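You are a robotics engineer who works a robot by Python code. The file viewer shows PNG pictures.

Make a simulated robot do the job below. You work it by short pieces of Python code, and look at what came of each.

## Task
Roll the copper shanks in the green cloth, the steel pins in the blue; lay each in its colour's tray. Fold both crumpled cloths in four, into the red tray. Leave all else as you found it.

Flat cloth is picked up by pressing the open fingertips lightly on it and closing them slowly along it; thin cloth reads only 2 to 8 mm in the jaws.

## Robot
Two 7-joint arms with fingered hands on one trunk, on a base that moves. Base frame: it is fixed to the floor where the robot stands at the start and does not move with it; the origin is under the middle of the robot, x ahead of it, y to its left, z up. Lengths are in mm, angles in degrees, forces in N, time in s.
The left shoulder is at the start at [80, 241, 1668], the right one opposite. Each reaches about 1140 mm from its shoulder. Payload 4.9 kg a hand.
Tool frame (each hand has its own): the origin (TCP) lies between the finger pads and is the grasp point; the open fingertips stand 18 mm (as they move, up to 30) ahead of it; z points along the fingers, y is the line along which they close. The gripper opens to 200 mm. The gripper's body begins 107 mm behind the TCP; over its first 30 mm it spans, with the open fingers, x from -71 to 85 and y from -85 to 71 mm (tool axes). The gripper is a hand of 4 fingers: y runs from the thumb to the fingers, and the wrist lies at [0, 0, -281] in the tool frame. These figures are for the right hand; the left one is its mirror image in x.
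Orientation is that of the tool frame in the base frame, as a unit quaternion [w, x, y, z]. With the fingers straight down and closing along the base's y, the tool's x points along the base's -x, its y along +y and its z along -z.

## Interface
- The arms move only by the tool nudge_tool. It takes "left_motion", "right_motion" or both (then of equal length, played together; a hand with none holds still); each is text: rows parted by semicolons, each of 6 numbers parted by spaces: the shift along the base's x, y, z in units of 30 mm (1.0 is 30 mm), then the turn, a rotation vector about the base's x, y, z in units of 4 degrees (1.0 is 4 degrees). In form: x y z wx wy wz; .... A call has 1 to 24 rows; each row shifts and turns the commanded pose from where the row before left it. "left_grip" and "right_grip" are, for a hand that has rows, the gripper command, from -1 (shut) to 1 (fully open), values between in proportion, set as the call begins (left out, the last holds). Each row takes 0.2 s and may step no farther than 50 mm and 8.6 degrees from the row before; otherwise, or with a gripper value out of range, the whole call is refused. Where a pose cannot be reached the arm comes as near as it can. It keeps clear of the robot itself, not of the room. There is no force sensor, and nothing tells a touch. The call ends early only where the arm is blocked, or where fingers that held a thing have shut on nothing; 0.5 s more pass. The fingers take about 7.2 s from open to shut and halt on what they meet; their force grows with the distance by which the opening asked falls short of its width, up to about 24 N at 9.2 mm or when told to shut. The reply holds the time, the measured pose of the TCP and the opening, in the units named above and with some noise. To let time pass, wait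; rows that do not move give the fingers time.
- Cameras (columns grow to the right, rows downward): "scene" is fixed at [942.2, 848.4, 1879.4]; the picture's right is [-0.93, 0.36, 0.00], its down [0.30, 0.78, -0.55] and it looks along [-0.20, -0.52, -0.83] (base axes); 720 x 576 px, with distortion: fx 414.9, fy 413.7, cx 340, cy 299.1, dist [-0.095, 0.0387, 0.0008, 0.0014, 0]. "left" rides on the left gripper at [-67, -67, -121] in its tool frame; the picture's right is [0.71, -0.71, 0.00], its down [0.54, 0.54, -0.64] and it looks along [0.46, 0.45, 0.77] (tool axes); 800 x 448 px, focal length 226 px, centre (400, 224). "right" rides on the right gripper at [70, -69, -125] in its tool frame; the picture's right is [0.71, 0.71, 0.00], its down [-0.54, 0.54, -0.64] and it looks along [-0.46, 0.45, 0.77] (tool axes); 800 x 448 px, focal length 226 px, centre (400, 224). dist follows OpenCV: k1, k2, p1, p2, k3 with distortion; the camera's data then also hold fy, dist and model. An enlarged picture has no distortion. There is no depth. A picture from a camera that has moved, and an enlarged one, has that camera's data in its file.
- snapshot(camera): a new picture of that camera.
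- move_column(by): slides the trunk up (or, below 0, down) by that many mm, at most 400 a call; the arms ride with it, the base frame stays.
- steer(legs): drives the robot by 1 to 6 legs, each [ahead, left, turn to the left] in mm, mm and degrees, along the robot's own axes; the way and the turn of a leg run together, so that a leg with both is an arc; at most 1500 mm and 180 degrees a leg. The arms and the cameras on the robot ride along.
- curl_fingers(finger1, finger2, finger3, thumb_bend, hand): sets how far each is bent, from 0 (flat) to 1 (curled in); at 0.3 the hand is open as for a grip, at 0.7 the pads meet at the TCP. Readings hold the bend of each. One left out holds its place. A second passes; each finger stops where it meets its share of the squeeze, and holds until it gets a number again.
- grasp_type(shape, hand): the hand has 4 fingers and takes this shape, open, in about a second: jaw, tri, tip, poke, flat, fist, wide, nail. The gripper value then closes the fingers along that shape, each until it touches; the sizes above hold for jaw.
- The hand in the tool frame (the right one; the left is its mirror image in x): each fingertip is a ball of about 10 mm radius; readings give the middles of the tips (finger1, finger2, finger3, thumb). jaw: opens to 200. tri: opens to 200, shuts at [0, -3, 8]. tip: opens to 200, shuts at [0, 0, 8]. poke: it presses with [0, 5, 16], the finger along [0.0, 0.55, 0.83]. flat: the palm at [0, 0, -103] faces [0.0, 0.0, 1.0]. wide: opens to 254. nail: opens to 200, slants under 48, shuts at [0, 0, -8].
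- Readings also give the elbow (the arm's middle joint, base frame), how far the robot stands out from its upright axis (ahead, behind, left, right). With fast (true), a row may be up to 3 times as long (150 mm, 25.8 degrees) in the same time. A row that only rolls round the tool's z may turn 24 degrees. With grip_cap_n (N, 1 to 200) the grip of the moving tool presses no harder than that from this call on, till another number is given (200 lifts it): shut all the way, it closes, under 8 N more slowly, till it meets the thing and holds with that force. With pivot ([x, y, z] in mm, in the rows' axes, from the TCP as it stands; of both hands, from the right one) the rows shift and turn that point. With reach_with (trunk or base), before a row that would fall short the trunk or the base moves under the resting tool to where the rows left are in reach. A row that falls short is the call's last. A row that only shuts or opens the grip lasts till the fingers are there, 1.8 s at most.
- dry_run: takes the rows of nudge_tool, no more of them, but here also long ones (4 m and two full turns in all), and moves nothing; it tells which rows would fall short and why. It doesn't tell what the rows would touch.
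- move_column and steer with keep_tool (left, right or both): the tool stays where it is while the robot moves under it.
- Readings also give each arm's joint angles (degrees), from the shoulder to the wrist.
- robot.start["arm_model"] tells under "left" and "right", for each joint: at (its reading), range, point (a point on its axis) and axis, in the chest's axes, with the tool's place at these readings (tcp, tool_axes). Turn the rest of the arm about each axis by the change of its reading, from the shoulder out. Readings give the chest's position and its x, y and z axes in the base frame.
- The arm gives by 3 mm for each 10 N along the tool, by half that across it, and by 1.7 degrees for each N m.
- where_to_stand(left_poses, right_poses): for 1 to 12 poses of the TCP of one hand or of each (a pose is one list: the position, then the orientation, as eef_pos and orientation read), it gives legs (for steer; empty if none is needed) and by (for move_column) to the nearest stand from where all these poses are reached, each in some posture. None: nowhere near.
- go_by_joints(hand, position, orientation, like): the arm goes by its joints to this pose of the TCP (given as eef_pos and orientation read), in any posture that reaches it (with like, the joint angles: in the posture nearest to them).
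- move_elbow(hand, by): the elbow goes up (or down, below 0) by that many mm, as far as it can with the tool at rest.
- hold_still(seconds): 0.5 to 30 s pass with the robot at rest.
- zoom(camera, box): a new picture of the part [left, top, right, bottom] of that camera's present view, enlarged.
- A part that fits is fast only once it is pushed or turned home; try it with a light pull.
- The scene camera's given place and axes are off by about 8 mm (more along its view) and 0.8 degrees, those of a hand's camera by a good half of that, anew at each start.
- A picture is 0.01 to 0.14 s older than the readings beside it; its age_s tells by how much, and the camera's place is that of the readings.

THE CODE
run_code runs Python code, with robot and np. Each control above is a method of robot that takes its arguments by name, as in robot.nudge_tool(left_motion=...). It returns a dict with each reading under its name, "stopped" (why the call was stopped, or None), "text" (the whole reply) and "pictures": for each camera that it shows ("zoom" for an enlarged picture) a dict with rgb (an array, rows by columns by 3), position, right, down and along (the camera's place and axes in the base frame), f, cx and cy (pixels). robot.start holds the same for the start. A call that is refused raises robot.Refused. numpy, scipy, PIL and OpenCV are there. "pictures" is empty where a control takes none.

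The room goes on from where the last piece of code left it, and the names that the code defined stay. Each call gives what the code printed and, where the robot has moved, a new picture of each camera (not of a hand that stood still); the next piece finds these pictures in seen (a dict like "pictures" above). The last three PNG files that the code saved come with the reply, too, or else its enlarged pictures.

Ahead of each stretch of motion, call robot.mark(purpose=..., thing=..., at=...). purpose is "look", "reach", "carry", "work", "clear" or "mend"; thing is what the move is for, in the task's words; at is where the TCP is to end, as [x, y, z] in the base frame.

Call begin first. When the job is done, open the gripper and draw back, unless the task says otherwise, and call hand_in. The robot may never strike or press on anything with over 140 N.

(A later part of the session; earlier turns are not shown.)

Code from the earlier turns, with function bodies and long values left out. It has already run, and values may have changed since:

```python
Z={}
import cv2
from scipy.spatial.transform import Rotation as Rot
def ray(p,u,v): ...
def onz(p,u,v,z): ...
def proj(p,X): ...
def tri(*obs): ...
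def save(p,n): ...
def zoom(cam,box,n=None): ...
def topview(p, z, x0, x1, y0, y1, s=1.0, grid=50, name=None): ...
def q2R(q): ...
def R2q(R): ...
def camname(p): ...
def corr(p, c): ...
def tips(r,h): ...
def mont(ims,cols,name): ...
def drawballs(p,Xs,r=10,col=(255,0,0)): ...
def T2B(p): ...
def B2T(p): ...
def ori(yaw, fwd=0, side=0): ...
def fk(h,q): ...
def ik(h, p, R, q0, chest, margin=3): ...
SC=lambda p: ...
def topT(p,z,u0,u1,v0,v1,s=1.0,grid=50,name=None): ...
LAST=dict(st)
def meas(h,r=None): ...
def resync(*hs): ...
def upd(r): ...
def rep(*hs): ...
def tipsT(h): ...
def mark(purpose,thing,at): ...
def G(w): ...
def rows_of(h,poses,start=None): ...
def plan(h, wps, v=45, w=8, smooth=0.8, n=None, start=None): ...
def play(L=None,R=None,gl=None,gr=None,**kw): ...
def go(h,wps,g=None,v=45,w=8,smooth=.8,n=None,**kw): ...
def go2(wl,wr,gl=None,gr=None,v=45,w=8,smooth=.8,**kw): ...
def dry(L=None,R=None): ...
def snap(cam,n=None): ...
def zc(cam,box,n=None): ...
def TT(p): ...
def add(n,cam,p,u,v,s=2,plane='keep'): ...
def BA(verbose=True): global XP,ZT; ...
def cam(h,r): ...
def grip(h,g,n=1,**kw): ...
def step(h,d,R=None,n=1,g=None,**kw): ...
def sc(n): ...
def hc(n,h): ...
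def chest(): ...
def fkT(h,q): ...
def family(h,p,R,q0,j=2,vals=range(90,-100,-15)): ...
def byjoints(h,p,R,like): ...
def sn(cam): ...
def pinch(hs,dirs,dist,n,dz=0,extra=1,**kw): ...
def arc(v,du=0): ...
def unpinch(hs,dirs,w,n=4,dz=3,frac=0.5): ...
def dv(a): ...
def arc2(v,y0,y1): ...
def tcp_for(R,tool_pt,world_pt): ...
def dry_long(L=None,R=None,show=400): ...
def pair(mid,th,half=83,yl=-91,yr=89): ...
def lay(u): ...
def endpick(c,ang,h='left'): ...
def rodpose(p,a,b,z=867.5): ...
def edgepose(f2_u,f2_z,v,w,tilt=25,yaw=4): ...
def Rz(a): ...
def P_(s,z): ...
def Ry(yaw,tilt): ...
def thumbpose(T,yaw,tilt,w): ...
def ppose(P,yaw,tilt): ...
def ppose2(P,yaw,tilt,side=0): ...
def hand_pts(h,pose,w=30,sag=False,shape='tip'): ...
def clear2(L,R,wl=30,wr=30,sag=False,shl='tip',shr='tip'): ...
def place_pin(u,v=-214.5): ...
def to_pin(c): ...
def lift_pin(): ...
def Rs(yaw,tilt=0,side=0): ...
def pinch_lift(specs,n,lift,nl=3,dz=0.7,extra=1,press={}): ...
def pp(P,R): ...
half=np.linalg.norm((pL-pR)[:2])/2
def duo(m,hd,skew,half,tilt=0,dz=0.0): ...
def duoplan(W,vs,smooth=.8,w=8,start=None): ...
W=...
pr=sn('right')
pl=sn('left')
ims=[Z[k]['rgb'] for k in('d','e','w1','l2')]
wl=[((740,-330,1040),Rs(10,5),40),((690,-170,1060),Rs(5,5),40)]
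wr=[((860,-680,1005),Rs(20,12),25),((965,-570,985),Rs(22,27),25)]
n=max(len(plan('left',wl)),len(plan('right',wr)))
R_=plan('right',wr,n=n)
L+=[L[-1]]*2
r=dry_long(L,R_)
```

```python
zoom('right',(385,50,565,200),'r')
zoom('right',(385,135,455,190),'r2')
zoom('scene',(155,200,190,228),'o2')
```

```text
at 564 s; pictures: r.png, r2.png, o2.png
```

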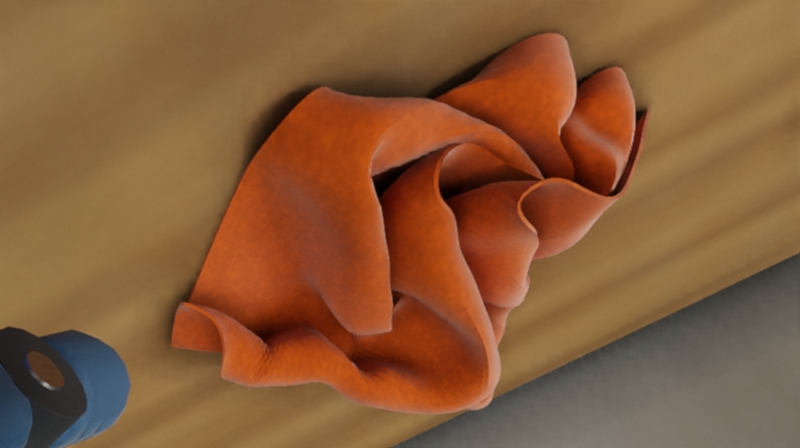

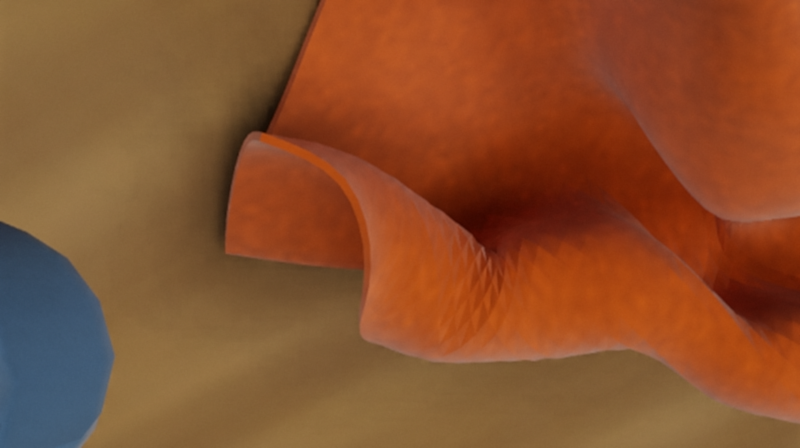

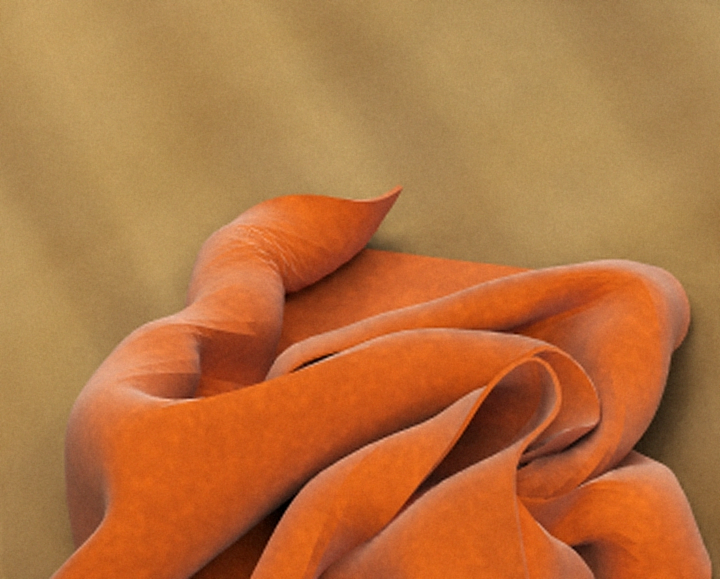

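```python
O=sc('o');O2=sc('o2');Rr=hc('r','right');R2=hc('r2','right')
def epi(pa,x,y,pb,zs,im,col):
    for z in zs:
        q=proj(pb,onz(pa,x,y,z)[None])[0]
        if np.all(np.abs(q)<5000):
            cv2.circle(im,(int(q[0]),int(q[1])),3,col,-1);cv2.putText(im,str(z),(int(q[0])+4,int(q[1])),0,.35,col,1)
im=O2['rgb'].copy()
epi(R2,260,135,O2,(862,875,890,905),im,(0,255,255));epi(R2,226,253,O2,(862,875,890),im,(255,255,255));epi(R2,362,335,O2,(862,875,890,905),im,(0,0,255));epi(Rr,392,328,O2,(862,875,890,905),im,(0,255,0));epi(Rr,355,335,O2,(862,875,890,905),im,(255,0,255))
save(im,'b')
im=O['rgb'].copy();epi(Rr,647,110,O,(862,870,880),im,(0,255,255));epi(Rr,322,88,O,(862,875,890),im,(255,255,255));epi(Rr,372,165,O,(875,890,905,920),im,(0,0,255));epi(Rr,520,205,O,(875,890,905,920),im,(0,255,0))
save(im,'c')
print(tri((O2,402,187),(R2,260,135)),tri((O,486,446),(Rr,647,110)))
```

```text
(array([1024.4, -548.4,  876.8]), [0.3, 0.3]) (array([1062.7, -353.6,  862.3]), [0.1, 0.1])
at 564 s; pictures: b.png, c.png
```

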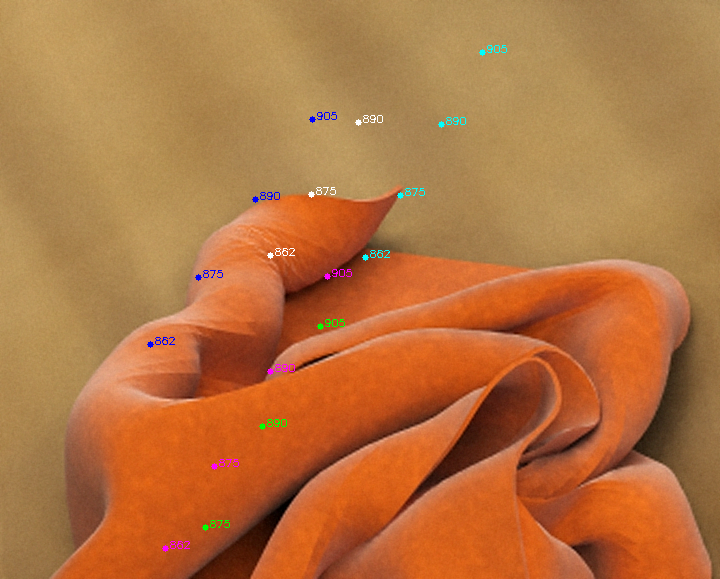

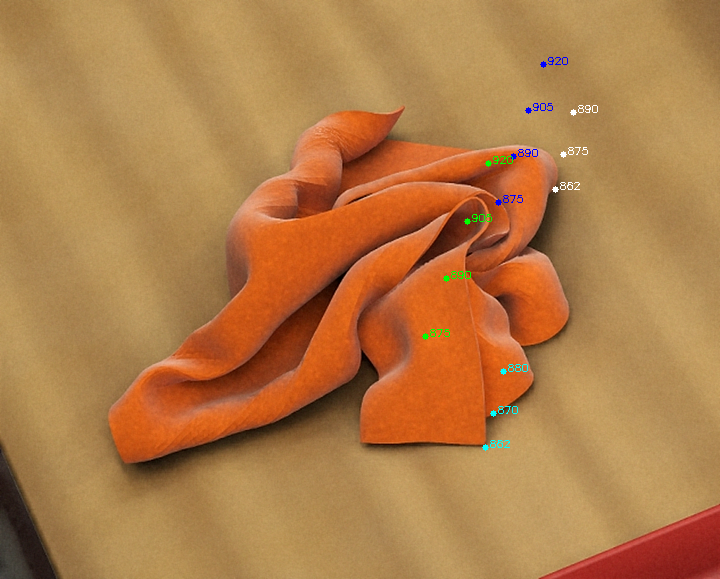

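```python
for nm,(x,y),zs in [('low corner',(226,253),(862,866,870)),('low edge2',(360,267),(862,870)),('up',(362,335),(884,888,892)),('mid',(345,185),(880,884,888)),('sheet edge',(270,130),(863,)),('sheet edge',(320,0),(863,))]:
    print(nm,[onz(R2,x,y,z).round(1).tolist() for z in zs])
im=O2['rgb'].copy()
epi(R2,345,185,O2,(875,880,885,890),im,(0,255,255));epi(R2,300,148,O2,(875,880,885,890),im,(255,255,255));epi(R2,366,260,O2,(875,880,885,890),im,(0,0,255));epi(R2,232,190,O2,(865,870,875,880),im,(0,255,0))
save(im[120:380,150:480].repeat(2,0).repeat(2,1),'b')
zoom('left',(0,40,130,200),'l')
```

```text
low corner [[1058.0, -560.5, 862.0], [1053.6, -560.3, 866.0], [1049.2, -560.1, 870.0]]
low edge2 [[1075.7, -542.3, 862.0], [1066.2, -542.6, 870.0]]
up [[1063.8, -547.0, 884.0], [1058.7, -547.1, 888.0], [1053.6, -547.2, 892.0]]
mid [[1037.0, -540.4, 880.0], [1032.5, -540.7, 884.0], [1028.1, -540.9, 888.0]]
sheet edge [[1038.0, -546.4, 863.0]]
sheet edge [[1020.8, -532.9, 863.0]]
at 564 s; pictures: b.png, l.png
```

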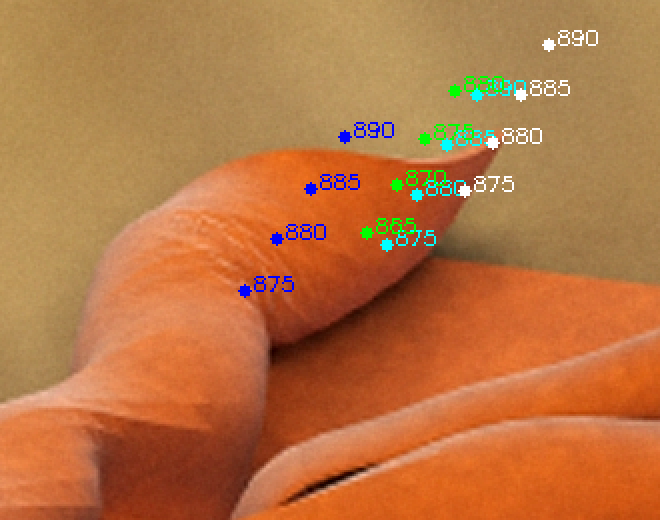

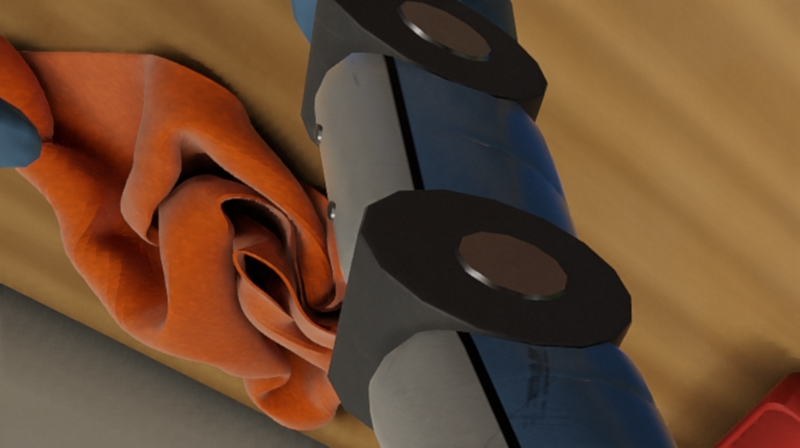

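```python
yw,tl=-8,36
T0=np.array([1013,-533.5,876.5]);T1=np.array([1038,-537.5,877.5])
a0=thumbpose(T0+[-8,0,30],yw,tl,40);a1=thumbpose(T0,yw,tl,40)
R_=plan('right',[(*a0,18),(*a1,9)],w=6,smooth=.5)
n=7;ps=[]
for k in range(n+2):
    f=min(1,(k+1)/n);ps.append(thumbpose(T0+(T1-T0)*f,yw,tl,40*(1-f)))
r=dry_long(None,R_+ps)
if 'every row' in r['text']:
    play(R=R_);rep('right');print(tipsT('right'))
    zoom('right',(300,110,520,290),'r');zoom('scene',(140,185,210,241),'o2')
```

```text
every row is in reach
right fingertips at the last pose, as now bent (base frame): [[1111.0, -172.0, 900.0], [1157.0, -315.0, 900.0], [1130.0, -463.0, 899.0], [1109.0, -318.0, 864.0]]
right p [1032.9 -534.8  899. ] err [ 0.6  1.4 -1.6] rot err [-0.1 -0.   0.2] w 39.3 tip q [16, 48, -66, 53, 17, -54, 50]
   tips [[146.4, 0.1, -14.0], [0.0, 29.5, 8.0], [-145.4, -0.3, -13.6], [-0.6, -29.9, 9.0]] bend [0.0, 0.62, 0.0, 0.62]
[[1044.80562615 -388.68165599  910.12493145]
 [1061.22839164 -538.72015659  909.87772293]
 [1004.95204658 -677.74782499  910.07873183]
 [1014.12574526 -532.90965232  874.13840643]]
at 566 s; pictures: scene, right, r.png, o2.png
```

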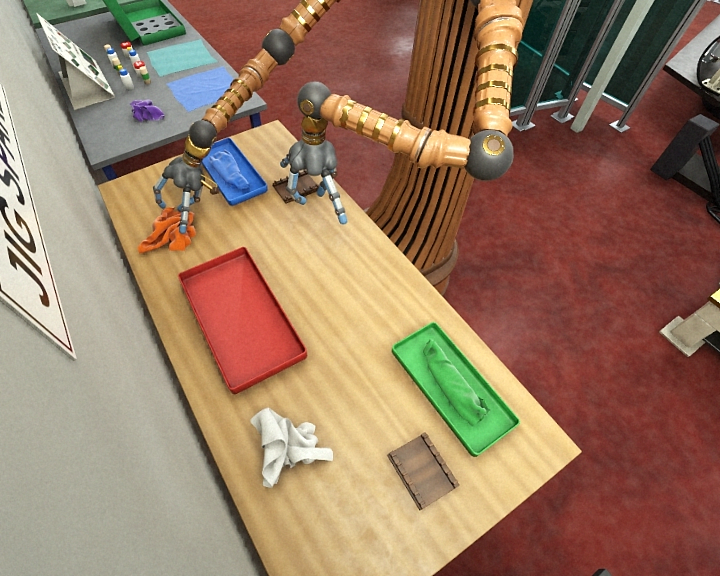

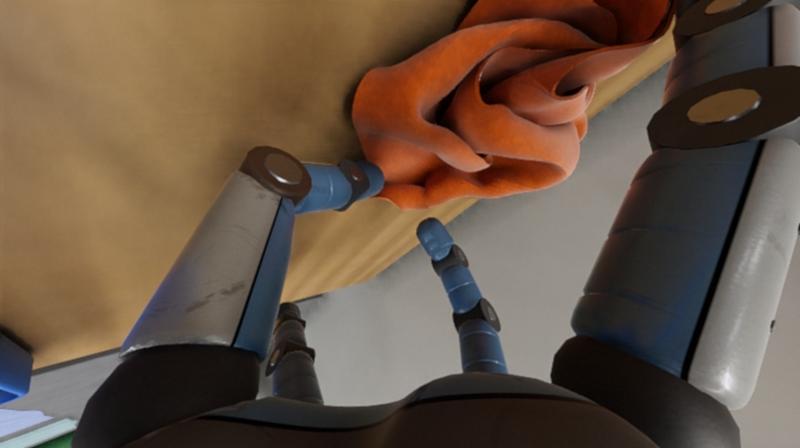

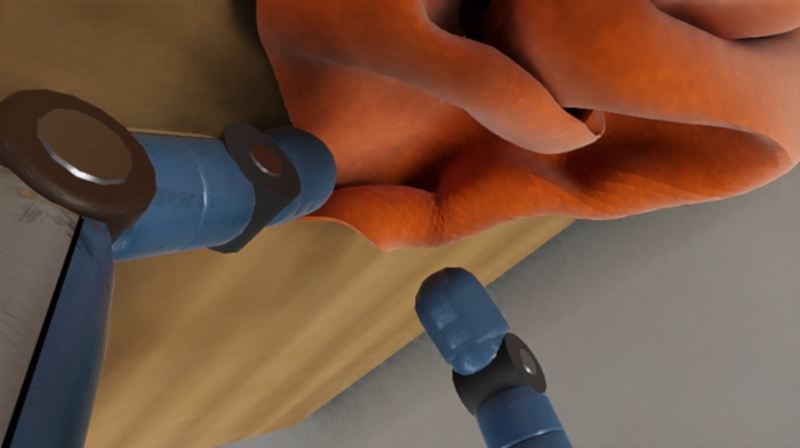

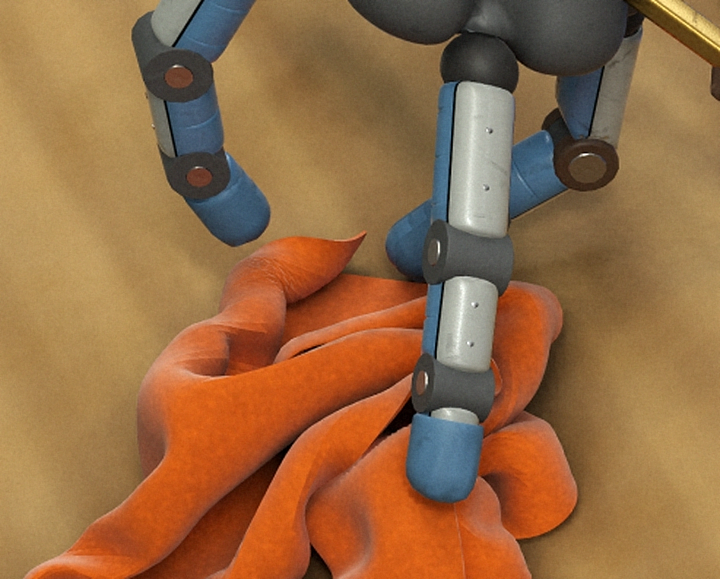

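```python
ps=[(p+[0,0,1.5],R) for p,R in ps]
mark('carry','orange crumpled cloth',(800,-450,1300))
ps2=plan('right',[(ps[-1][0]+[-3,0,25],None,10),(ps[-1][0]+[-25,15,110],None,25)],smooth=.5,start=ps[-1])
play(R=ps+ps2,gr=-1);rep('right')
save(sn('right'),'b');zoom('scene',(115,140,235,270),'a')
```

```text
right p [1017.1 -521.6 1000.3] err [ 0.7  1.4 -1. ] rot err [-0.   0.1  0.2] w 0.0 tip q [22, 50, -67, 70, 18, -69, 50]
   tips [[130.7, -0.5, -2.8], [0.1, 9.2, 7.6], [-131.9, 0.4, -1.8], [0.0, -8.0, 7.3]] bend [0.16, 0.7, 0.15, 0.7]
at 570 s; pictures: scene, right, b.png, a.png
```

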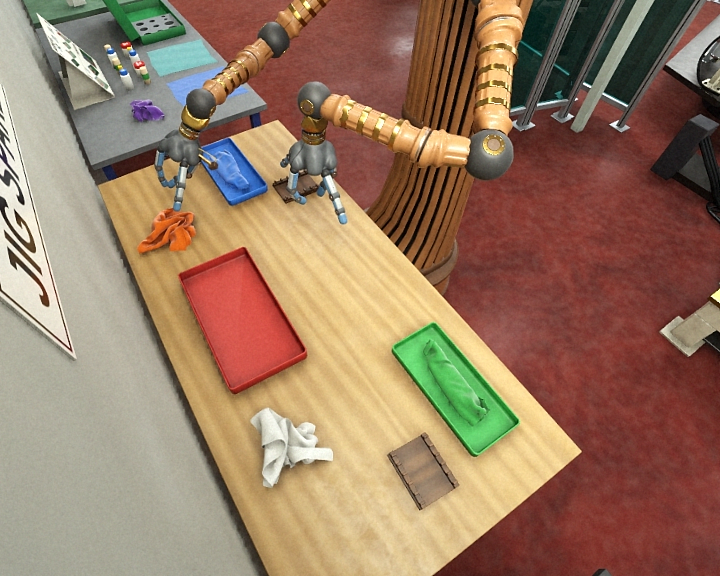

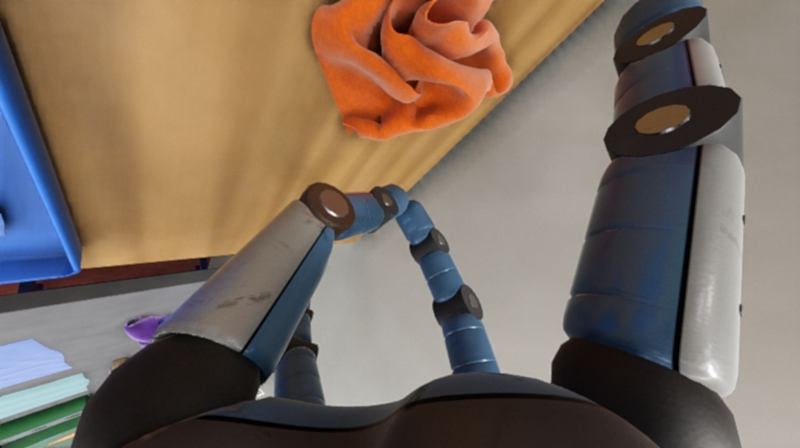

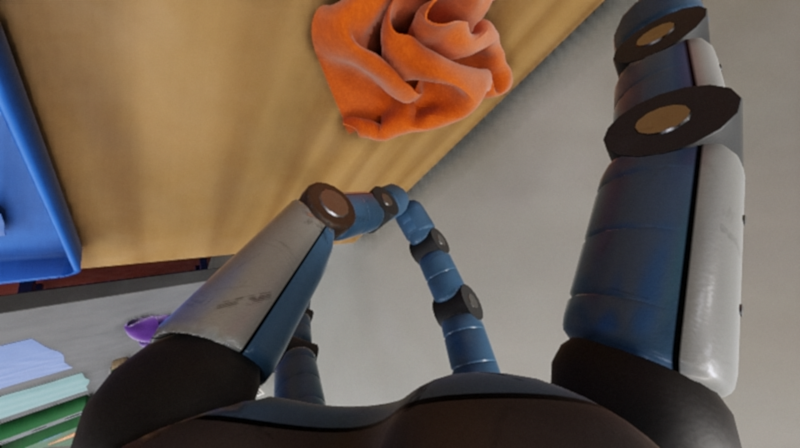

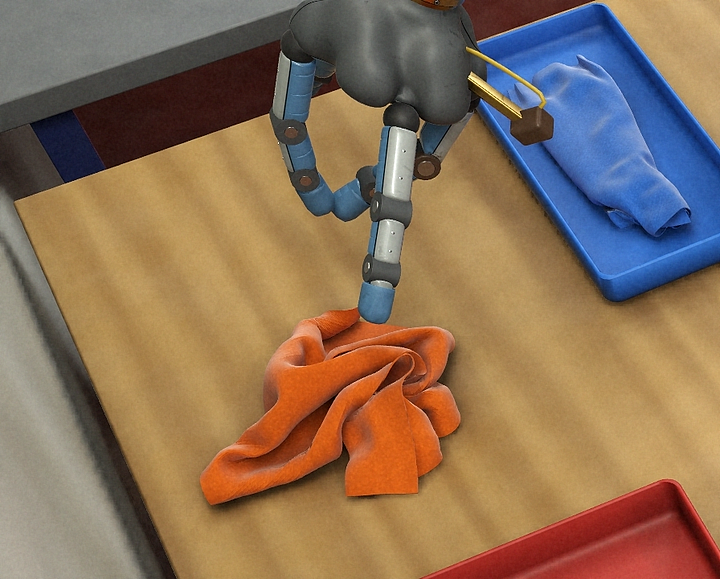

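```python
qR=np.array(LAST['right_joint angles']);qL=np.array(LAST['left_joint angles'])
for cz in (1509,1430,1360):
  for tilt in (0,4):
    R=Rot.from_rotvec([0,-np.radians(tilt),0]).as_matrix()@Ry(108,0)
    q,e=ik('right',(1072,-382,880),R,np.array([20,60,-80,50,60,-70,-40]),(165,-70,cz,0));print(cz,tilt,q.round(),round(e,1))
O=sc('o')
im=O['rgb'].copy()
for x,y in [(640,140),(630,170),(618,196),(590,195),(560,180)]: epi(Rr,x,y,O,(865,875,885,895),im,(0,255,255))
for x,y in [(620,68),(632,100),(600,130)]: epi(Rr,x,y,O,(865,875,885),im,(255,255,255))
save(im[200:480,320:600].repeat(3,0).repeat(3,1),'b')
```

```text
1509 0 [  11.   66.  -86.   11.   81.  -64. -107.] 32.4
1509 4 [  11.   66.  -87.   11.   82.  -61. -107.] 19.1
1430 0 [  11.   71.  -83.   11.   80.  -71. -107.] 11.3
1430 4 [  15.   69.  -75.   21.   68.  -71. -102.] 0.0
1360 0 [  15.   73.  -75.   22.   70.  -80. -102.] 0.0
1360 4 [ 23.  71. -78.  37.  68. -79. -94.] 0.0
at 570 s; pictures: b.png
```

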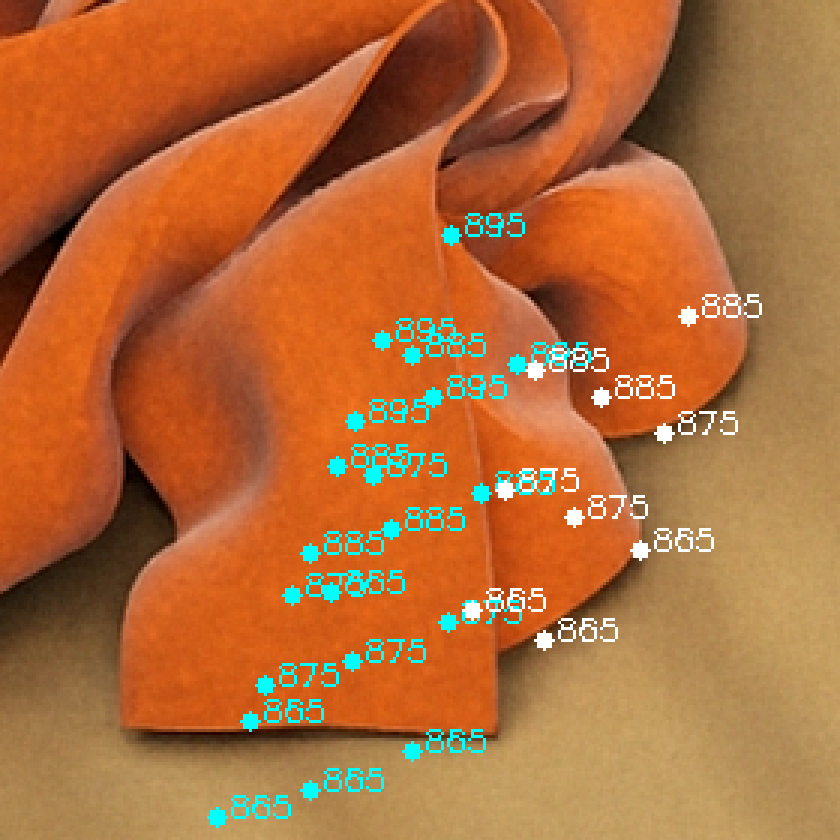

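```python
yw,tl=-4,30
T0=np.array([964,-478,872.6]);T1=np.array([986,-479.5,873.5])
a0=thumbpose(T0+[-6,0,45],yw,tl,34);a1=thumbpose(T0,yw,tl,34)
mark('mend','orange crumpled cloth',a1[0])
R_=plan('right',[(*a0,18),(*a1,10)],w=6,smooth=.5)
play(R=R_,gr=G(34));rep('right');print(tipsT('right'))
zoom('right',(300,110,520,290),'r');zoom('scene',(150,185,220,241),'o2')
```

```text
right p [ 984.  -477.5  892. ] err [ 0.7  1.9 -1. ] rot err [-0.2 -0.   0. ] w 34.0 tip q [16, 47, -67, 59, 20, -62, 48]
   tips [[146.8, -0.2, -12.1], [0.0, 27.3, 8.2], [-145.9, 0.0, -13.1], [0.8, -26.8, 8.2]] bend [0.0, 0.63, 0.0, 0.63]
[[ 987.94864336 -330.57938495  901.88627036]
 [1011.69316991 -479.3872975   898.57226679]
 [ 967.39942749 -622.55251167  903.82353673]
 [ 965.02529545 -475.44350047  871.47972247]]
at 573 s; pictures: scene, right, r.png, o2.png
```

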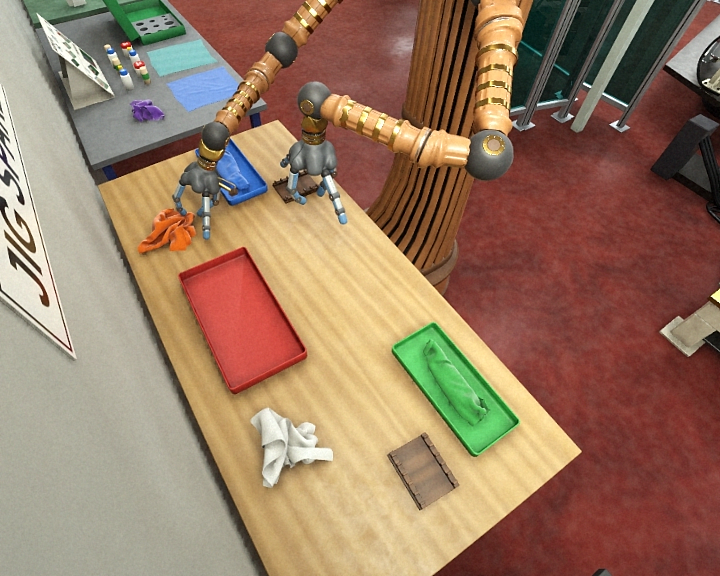

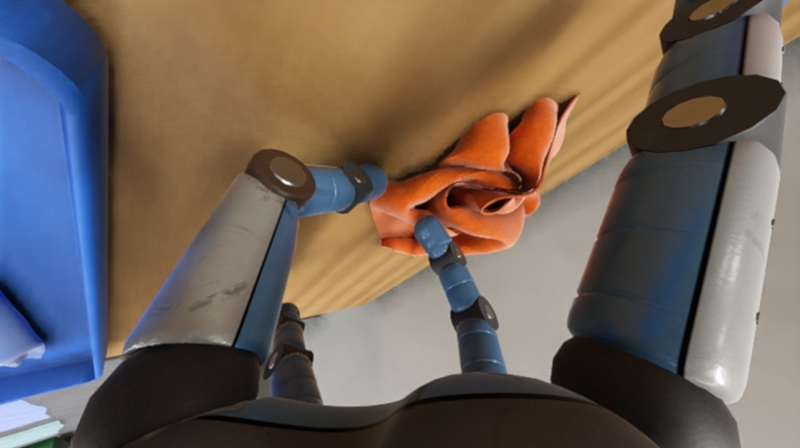

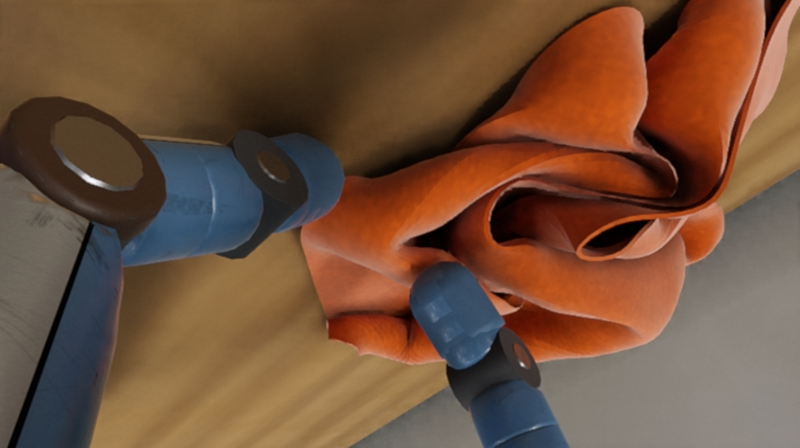

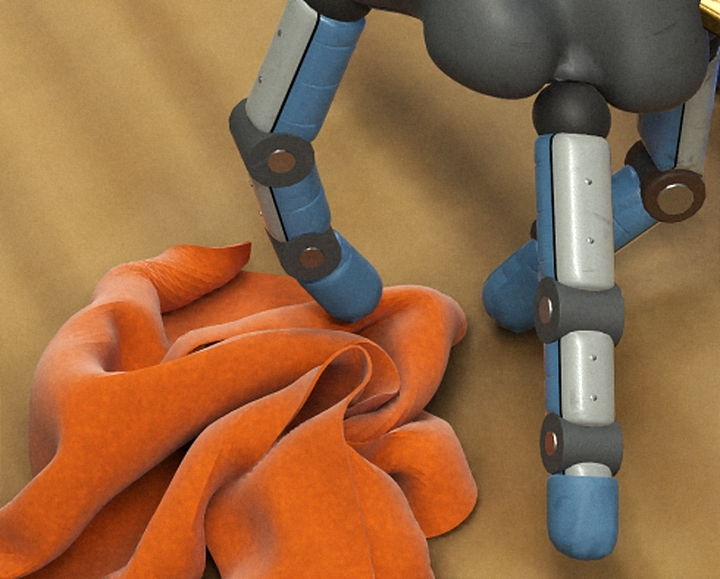

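```python
play(R=[thumbpose(T0+[1,0,-.5],yw,22,34),thumbpose(T0+[2,0,-.8],yw,15,34)])
n=6;ps=[]
Ta=T0+[2,0,-.8];T1=np.array([988,-479.5,872.5])
for k in range(n+2):
    f=min(1,(k+1)/n);ps.append(thumbpose(Ta+(T1-Ta)*f,yw,15+3*f,34*(1-f)))
mark('carry','orange crumpled cloth',(800,-450,1300))
ps2=plan('right',[(ps[-1][0]+[-3,0,20],None,10),(ps[-1][0]+[-20,10,80],Ry(yw,24),22)],smooth=.5,start=ps[-1])
play(R=ps+ps2,gr=-1);rep('right')
save(sn('right'),'b');zoom('scene',(125,150,235,260),'a')
```

```text
right p [ 975.3 -468.8  961.3] err [ 0.3  1.2 -1.9] rot err [0.2 0.1 0. ] w 0.0 tip q [16, 51, -66, 65, 28, -74, 45]
   tips [[116.2, 0.8, 6.3], [1.0, 8.8, 12.7], [-115.7, -0.5, 5.9], [0.6, -8.6, 11.3]] bend [0.26, 0.67, 0.26, 0.7]
at 578 s; pictures: scene, right, b.png, a.png
```

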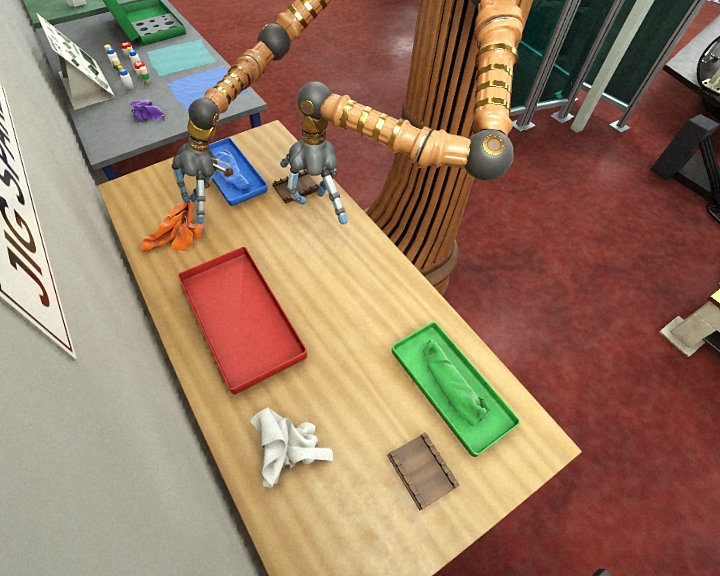

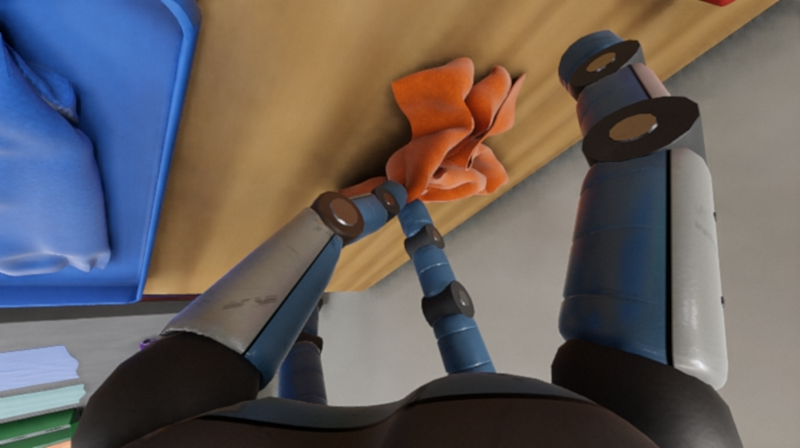

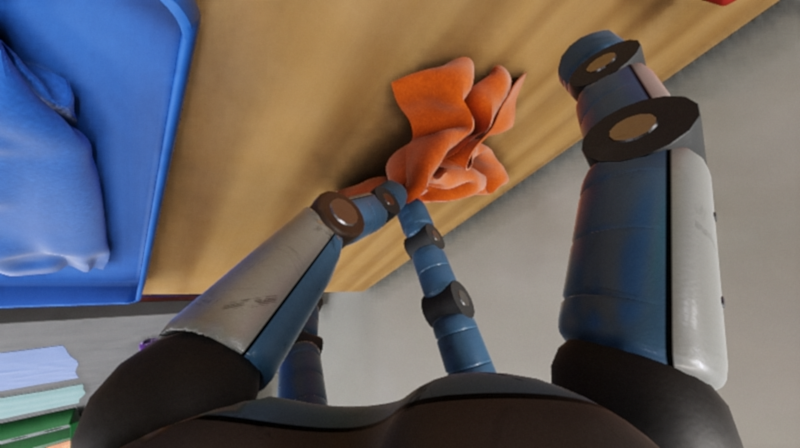

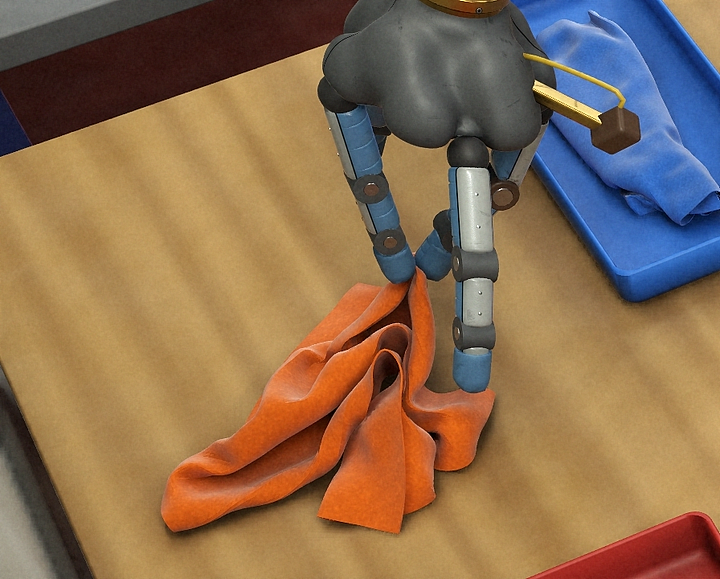

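```python
RLh=ori(0,0,-70)
wr=[((985,-465,1120),Ry(-2,28),35),((920,-460,1280),Ry(0,35),35),((760,-455,1340),Ry(0,30),30)]
wl=[((700,-170,1085),ori(0,0,-35),20),((720,-215,1110),RLh,20)]
n=max(len(plan('left',wl)),len(plan('right',wr)));L=plan('left',wl,n=n);R_=plan('right',wr,n=n)
print(n,clear2(L,R_,40,0));r=dry_long(L,R_,700)
```

```text
17 [149, 150, 153, 157, 162, 163, 161, 161, 162, 164, 162, 158, 138, 118, 104, 97, 95]
every row is in reach
left fingertips at the last pose, as now bent (base frame): [[755.0, -102.0, 1251.0], [779.0, -66.0, 1107.0], [735.0, -3.0, 977.0], [720.0, -78.0, 1107.0]]
right fingertips at the last pose, as now bent (base frame): [[815.0, -178.0, 1334.0], [849.0, -289.0, 1332.0], [862.0, -406.0, 1334.0], [833.0, -293.0, 1325.0]]
at 582 s; pictures: scene
```

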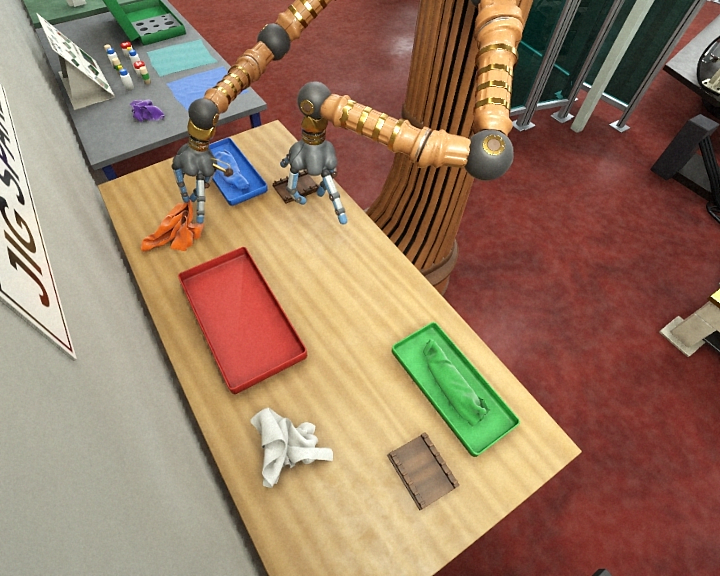

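```python
play(L,R_);rep()
zoom('scene',(130,20,380,250),'a')
```

```text
left p [ 719.8 -212.1 1110. ] err [-0.2  2.9  0. ] rot err [-0.   0.2  0.2] w 40.7 tip q [69, 40, -76, 91, 107, -83, 13]
   tips [[-146.2, -0.2, -13.3], [0.3, 30.7, 7.9], [145.5, 0.1, -13.1], [0.3, -29.8, 8.1]] bend [0.0, 0.62, 0.0, 0.62]
right p [ 760.  -454.1 1339.3] err [-0.   0.9 -0.7] rot err [-0.2 -0.1 -0.1] w 0.0 tip q [32, 79, -72, 122, 58, -107, 77]
   tips [[116.2, 0.8, 6.3], [1.7, 9.4, 12.1], [-115.7, -0.5, 5.9], [0.6, -8.6, 11.3]] bend [0.26, 0.66, 0.26, 0.7]
at 590 s; pictures: scene, right, left, a.png
```

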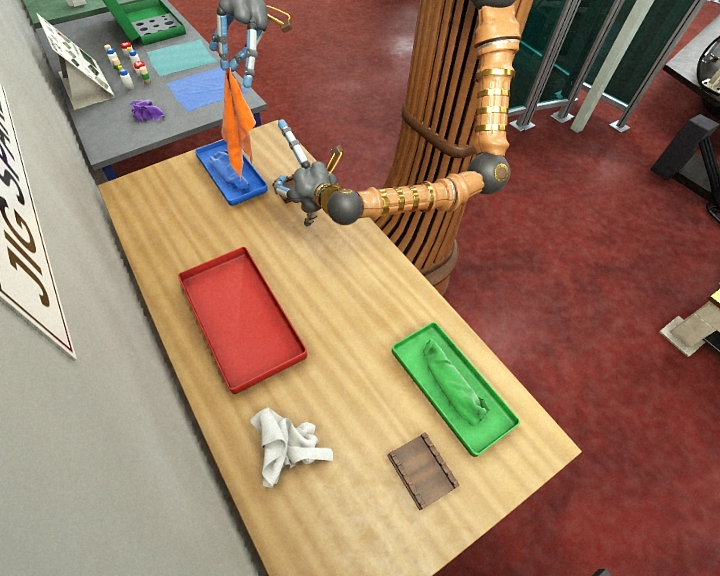

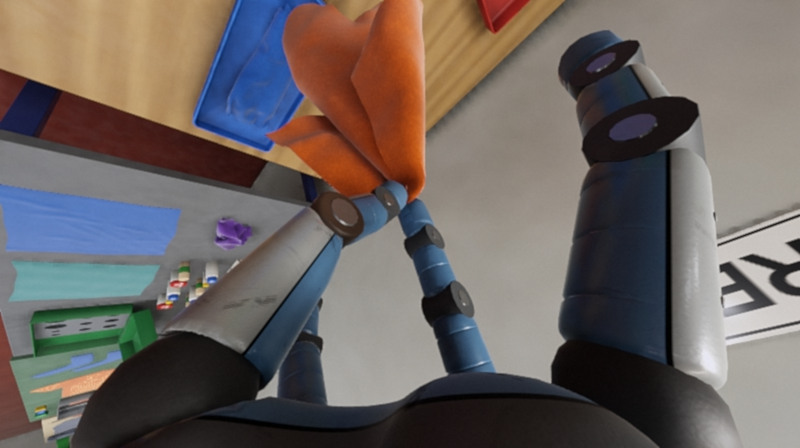

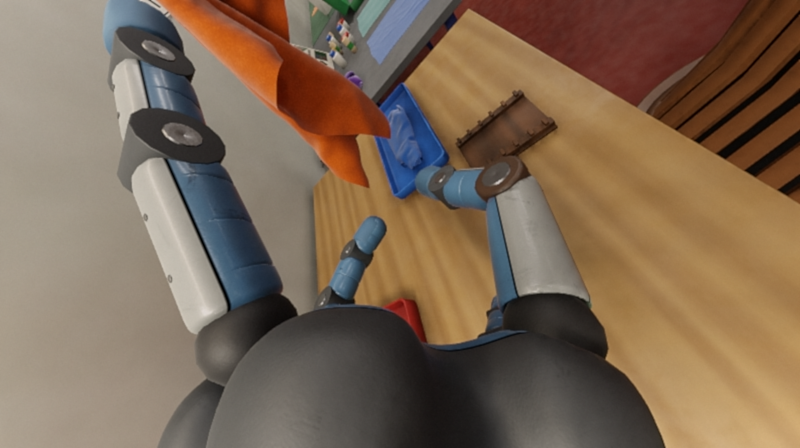

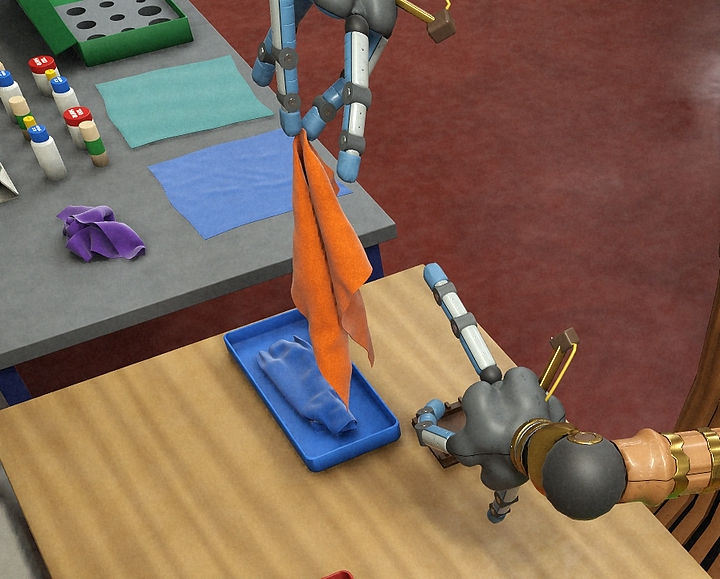

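```python
mark('carry','orange crumpled cloth',(830,-120,1340))
r=upd(robot.steer(legs=[[65,335,0]]));print(r['text'][:80]);resync();print(chest());rep()
zoom('scene',(200,100,380,290),'a')
zoom('left',(240,20,440,220),'l')
zoom('right',(250,0,450,200),'r')
```

```text
clock: 593.0
left_eef_pos: [748.7, 274.5, 1109.5]
left_orientation: [0.443, 0.51
(np.float64(155.46898638957168), np.float64(-59.32987671484895), np.float64(1508.3), np.float64(-0.3108598983050212))
left p [ 788.5  119.  1109.5] err [0. 0. 0.] rot err [0. 0. 0.] w 40.7 tip q [69, 40, -76, 91, 107, -83, 13]
   tips [[-146.2, -0.2, -13.3], [0.3, 30.7, 7.9], [145.5, 0.1, -13.1], [0.3, -29.8, 8.1]] bend [0.0, 0.62, 0.0, 0.62]
right p [ 827.4 -122.5 1338.9] err [0. 0. 0.] rot err [0. 0. 0.] w 0.0 tip q [32, 79, -72, 122, 58, -107, 77]
   tips [[116.2, 0.8, 6.3], [1.7, 9.4, 12.1], [-115.7, -0.5, 5.9], [0.6, -8.6, 11.3]] bend [0.26, 0.66, 0.26, 0.7]
at 594 s; pictures: scene, right, left, a.png, l.png, r.png
```

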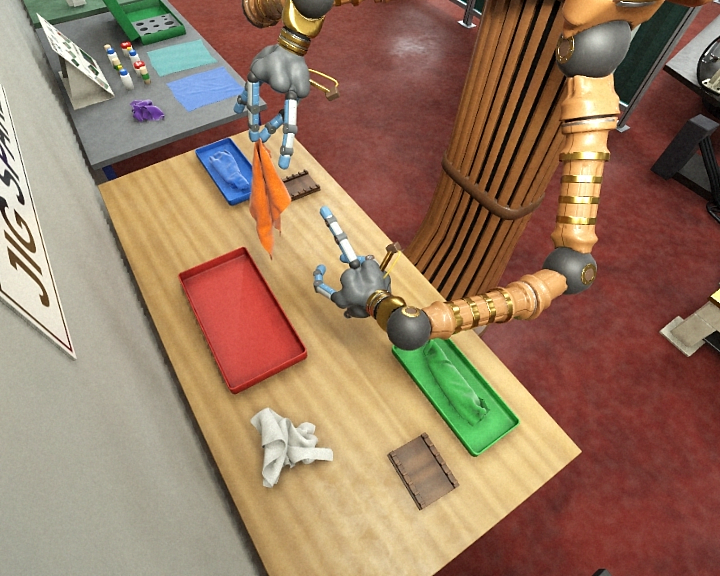

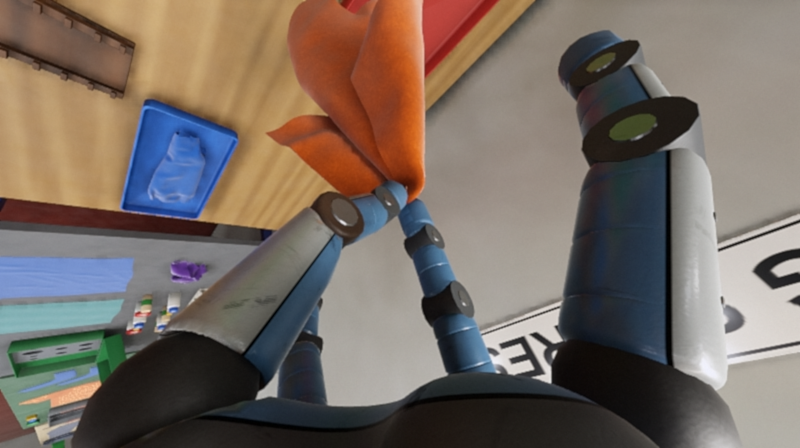

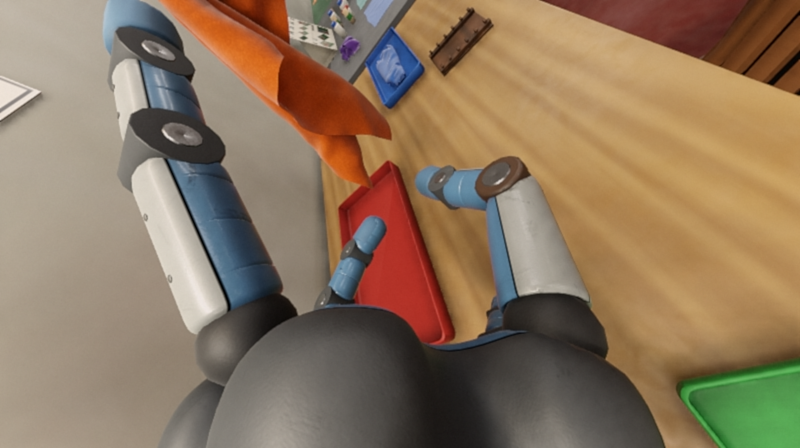

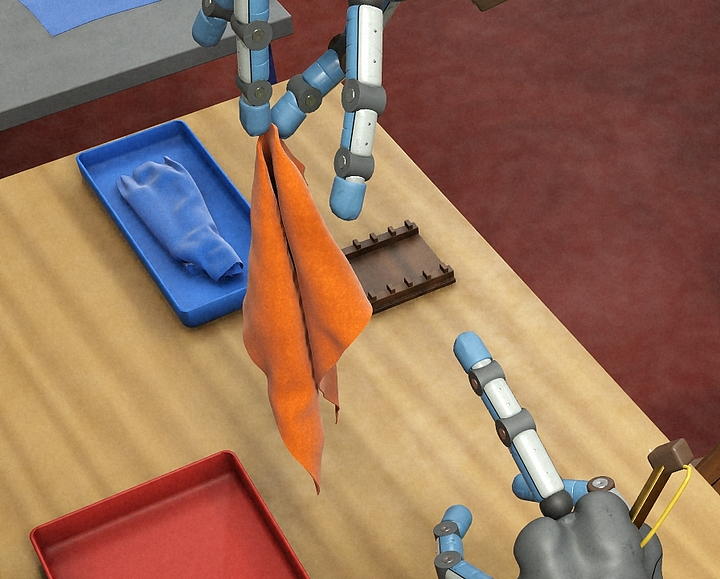

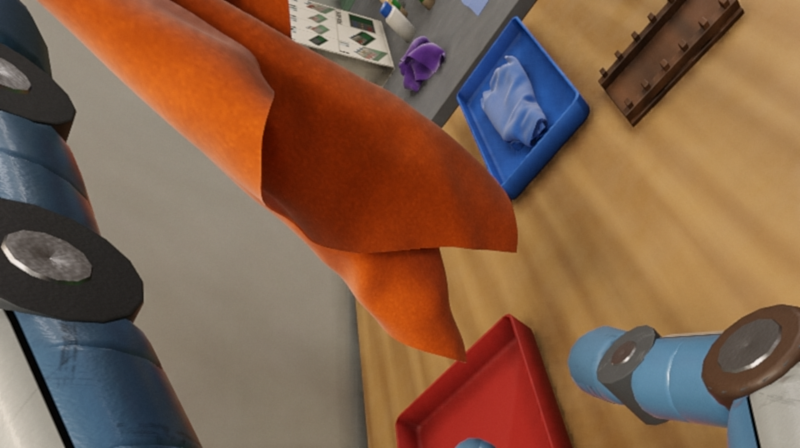

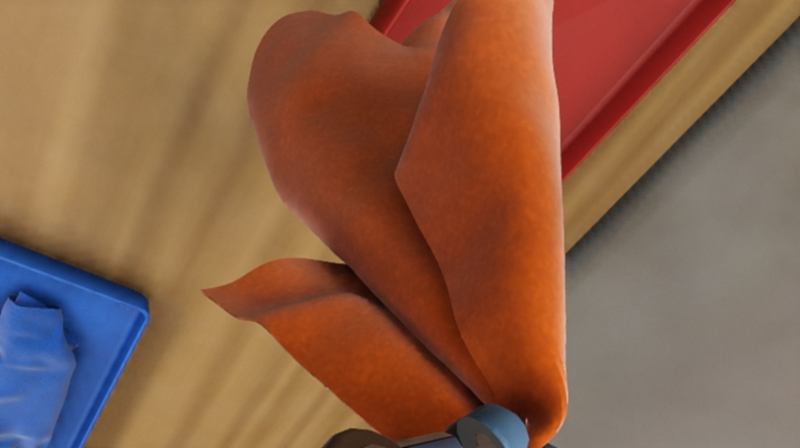

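```python
A=sc('a');Lc=hc('l','left');Rc=hc('r','right')
for a in [(318,494),(337,424)]:
    for l in [(517,252),(465,361)]: print(a,l,tri((A,*a),(Lc,*l)))
print('D',tri((A,372,312),(Lc,274,93),(Rc,395,177)))
print('E',tri((A,306,166),(Rc,202,290)))
zoom('scene',(255,205,300,265),'a2');zoom('left',(320,90,410,200),'l2')
```

```text
(318, 494) (517, 252) (array([ 839.1, -103.6,  987.2]), [41.6, 41.6])
(318, 494) (465, 361) (array([ 876.3,  -42.2, 1024.7]), [7.9, 7.9])
(337, 424) (517, 252) (array([ 817.1, -121.2, 1006.8]), [7.3, 7.3])
(337, 424) (465, 361) (array([ 851.7,  -36.9, 1063. ]), [22.0, 22.0])
D (array([ 810.4,  -88.9, 1185.3]), [32.5, 8.8, 29.1])
E (array([ 778.5, -190.4, 1220.8]), [5.8, 5.8])
at 598 s; pictures: a2.png, l2.png
```

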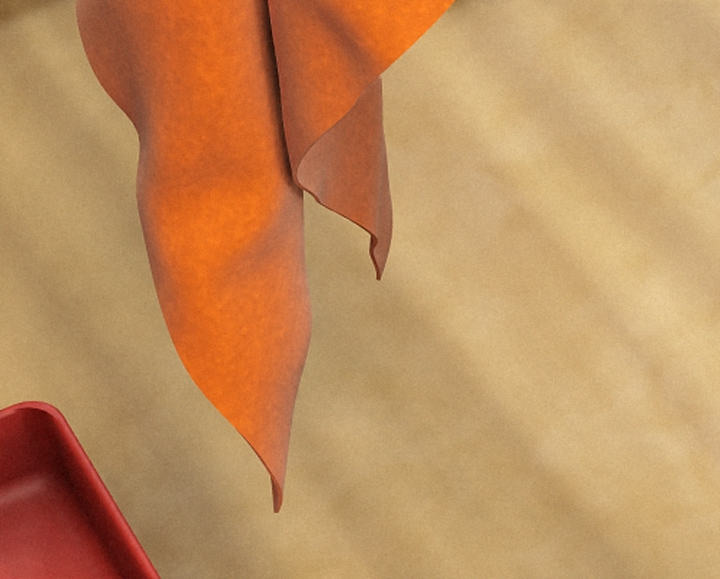

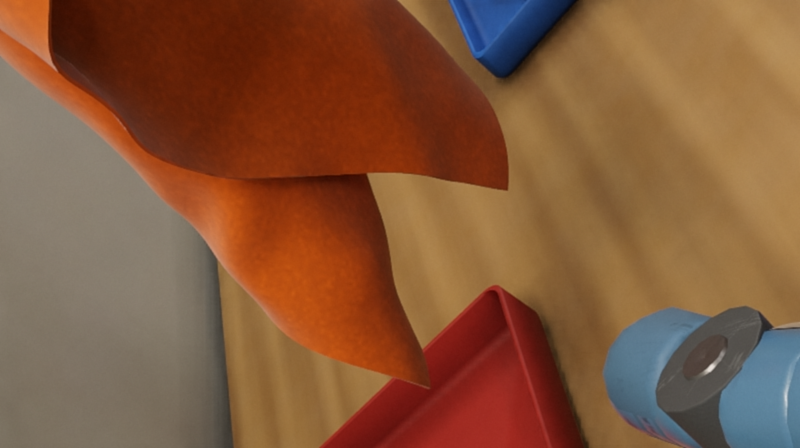

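```python
A2=sc('a2');L2=hc('l2','left')
print(tri((A2,277,513),(L2,430,388)),tri((A2,379,280),(L2,508,189)))
def edge3d(pa,ptsa,pb,ptsb):
    # for each pixel of curve a, best-matching point on polyline b
    B=np.array(ptsb,float);t=np.linspace(0,len(B)-1,200);Bi=np.stack([np.interp(t,range(len(B)),B[:,i]) for i in(0,1)],1)
    for a in ptsa:
        best=min(((tri((pa,*a),(pb,*b)),b) for b in Bi),key=lambda x:x[0][1][0])
        print(a,best[1].round(),best[0])
print('tip1 edge left');edge3d(A2,[(268,470),(240,430),(200,385),(170,340)],L2,[(430,388),(380,372),(320,352),(280,330),(240,280),(200,235)])
print('tip1 edge right');edge3d(A2,[(287,470),(293,420),(305,365),(310,320)],L2,[(430,388),(415,345),(395,295),(385,230),(368,176)])
print('tip2 edge left');edge3d(A2,[(372,240),(350,220),(320,200),(298,180)],L2,[(508,189),(450,180),(380,173),(300,178),(220,177),(160,160),(120,120),(55,68)])
print('tip2 edge right');edge3d(A2,[(390,240),(392,200),(386,140)],L2,[(508,189),(508,150),(495,105),(460,65),(420,20)])
```

```text
(array([ 884.6,  -60.7, 1010.3]), [0.9, 0.9]) (array([ 819.2, -126.7, 1007.1]), [0.9, 0.9])
tip1 edge left
(268, 470) [377. 371.] (array([ 886.3,  -54.4, 1037.8]), [0.0, 0.0])
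(240, 430) [331. 356.] (array([ 891. ,  -56.2, 1055.6]), [0.0, 0.0])
(200, 385) [289. 335.] (array([ 896.6,  -64. , 1069.7]), [0.0, 0.0])
(170, 340) [264. 310.] (array([ 898.8,  -74.8, 1078.4]), [0.1, 0.1])
tip1 edge right
(287, 470) [419. 356.] (array([ 877.5,  -65.6, 1020.9]), [0.0, 0.0])
(293, 420) [406. 324.] (array([ 870.9,  -71.8, 1031.8]), [0.1, 0.1])
(305, 365) [393. 285.] (array([ 862.5,  -77.5, 1044.2]), [0.1, 0.1])
(310, 320) [388. 251.] (array([ 855.7,  -86.1, 1050.7]), [0.0, 0.0])
tip2 edge left
(372, 240) [412. 176.] (array([ 829.9,  -96.9, 1058.3]), [0.1, 0.1])
(350, 220) [354. 175.] (array([ 838.6,  -87.2, 1079.8]), [0.0, 0.0])
(320, 200) [278. 178.] (array([ 850.2,  -75.1, 1104.7]), [0.0, 0.0])
(298, 180) [217. 176.] (array([ 857.8,  -67.3, 1123.1]), [0.0, 0.0])
tip2 edge right
(390, 240) [508. 153.] (array([ 810.4, -135. , 1012.9]), [0.0, 0.0])
(392, 200) [501. 124.] (array([ 805.2, -142. , 1020.4]), [0.1, 0.1])
(386, 140) [476.  84.] (array([ 801.2, -149.6, 1036.3]), [0.1, 0.1])
at 598 s; pictures: none, as the robot has not moved
```

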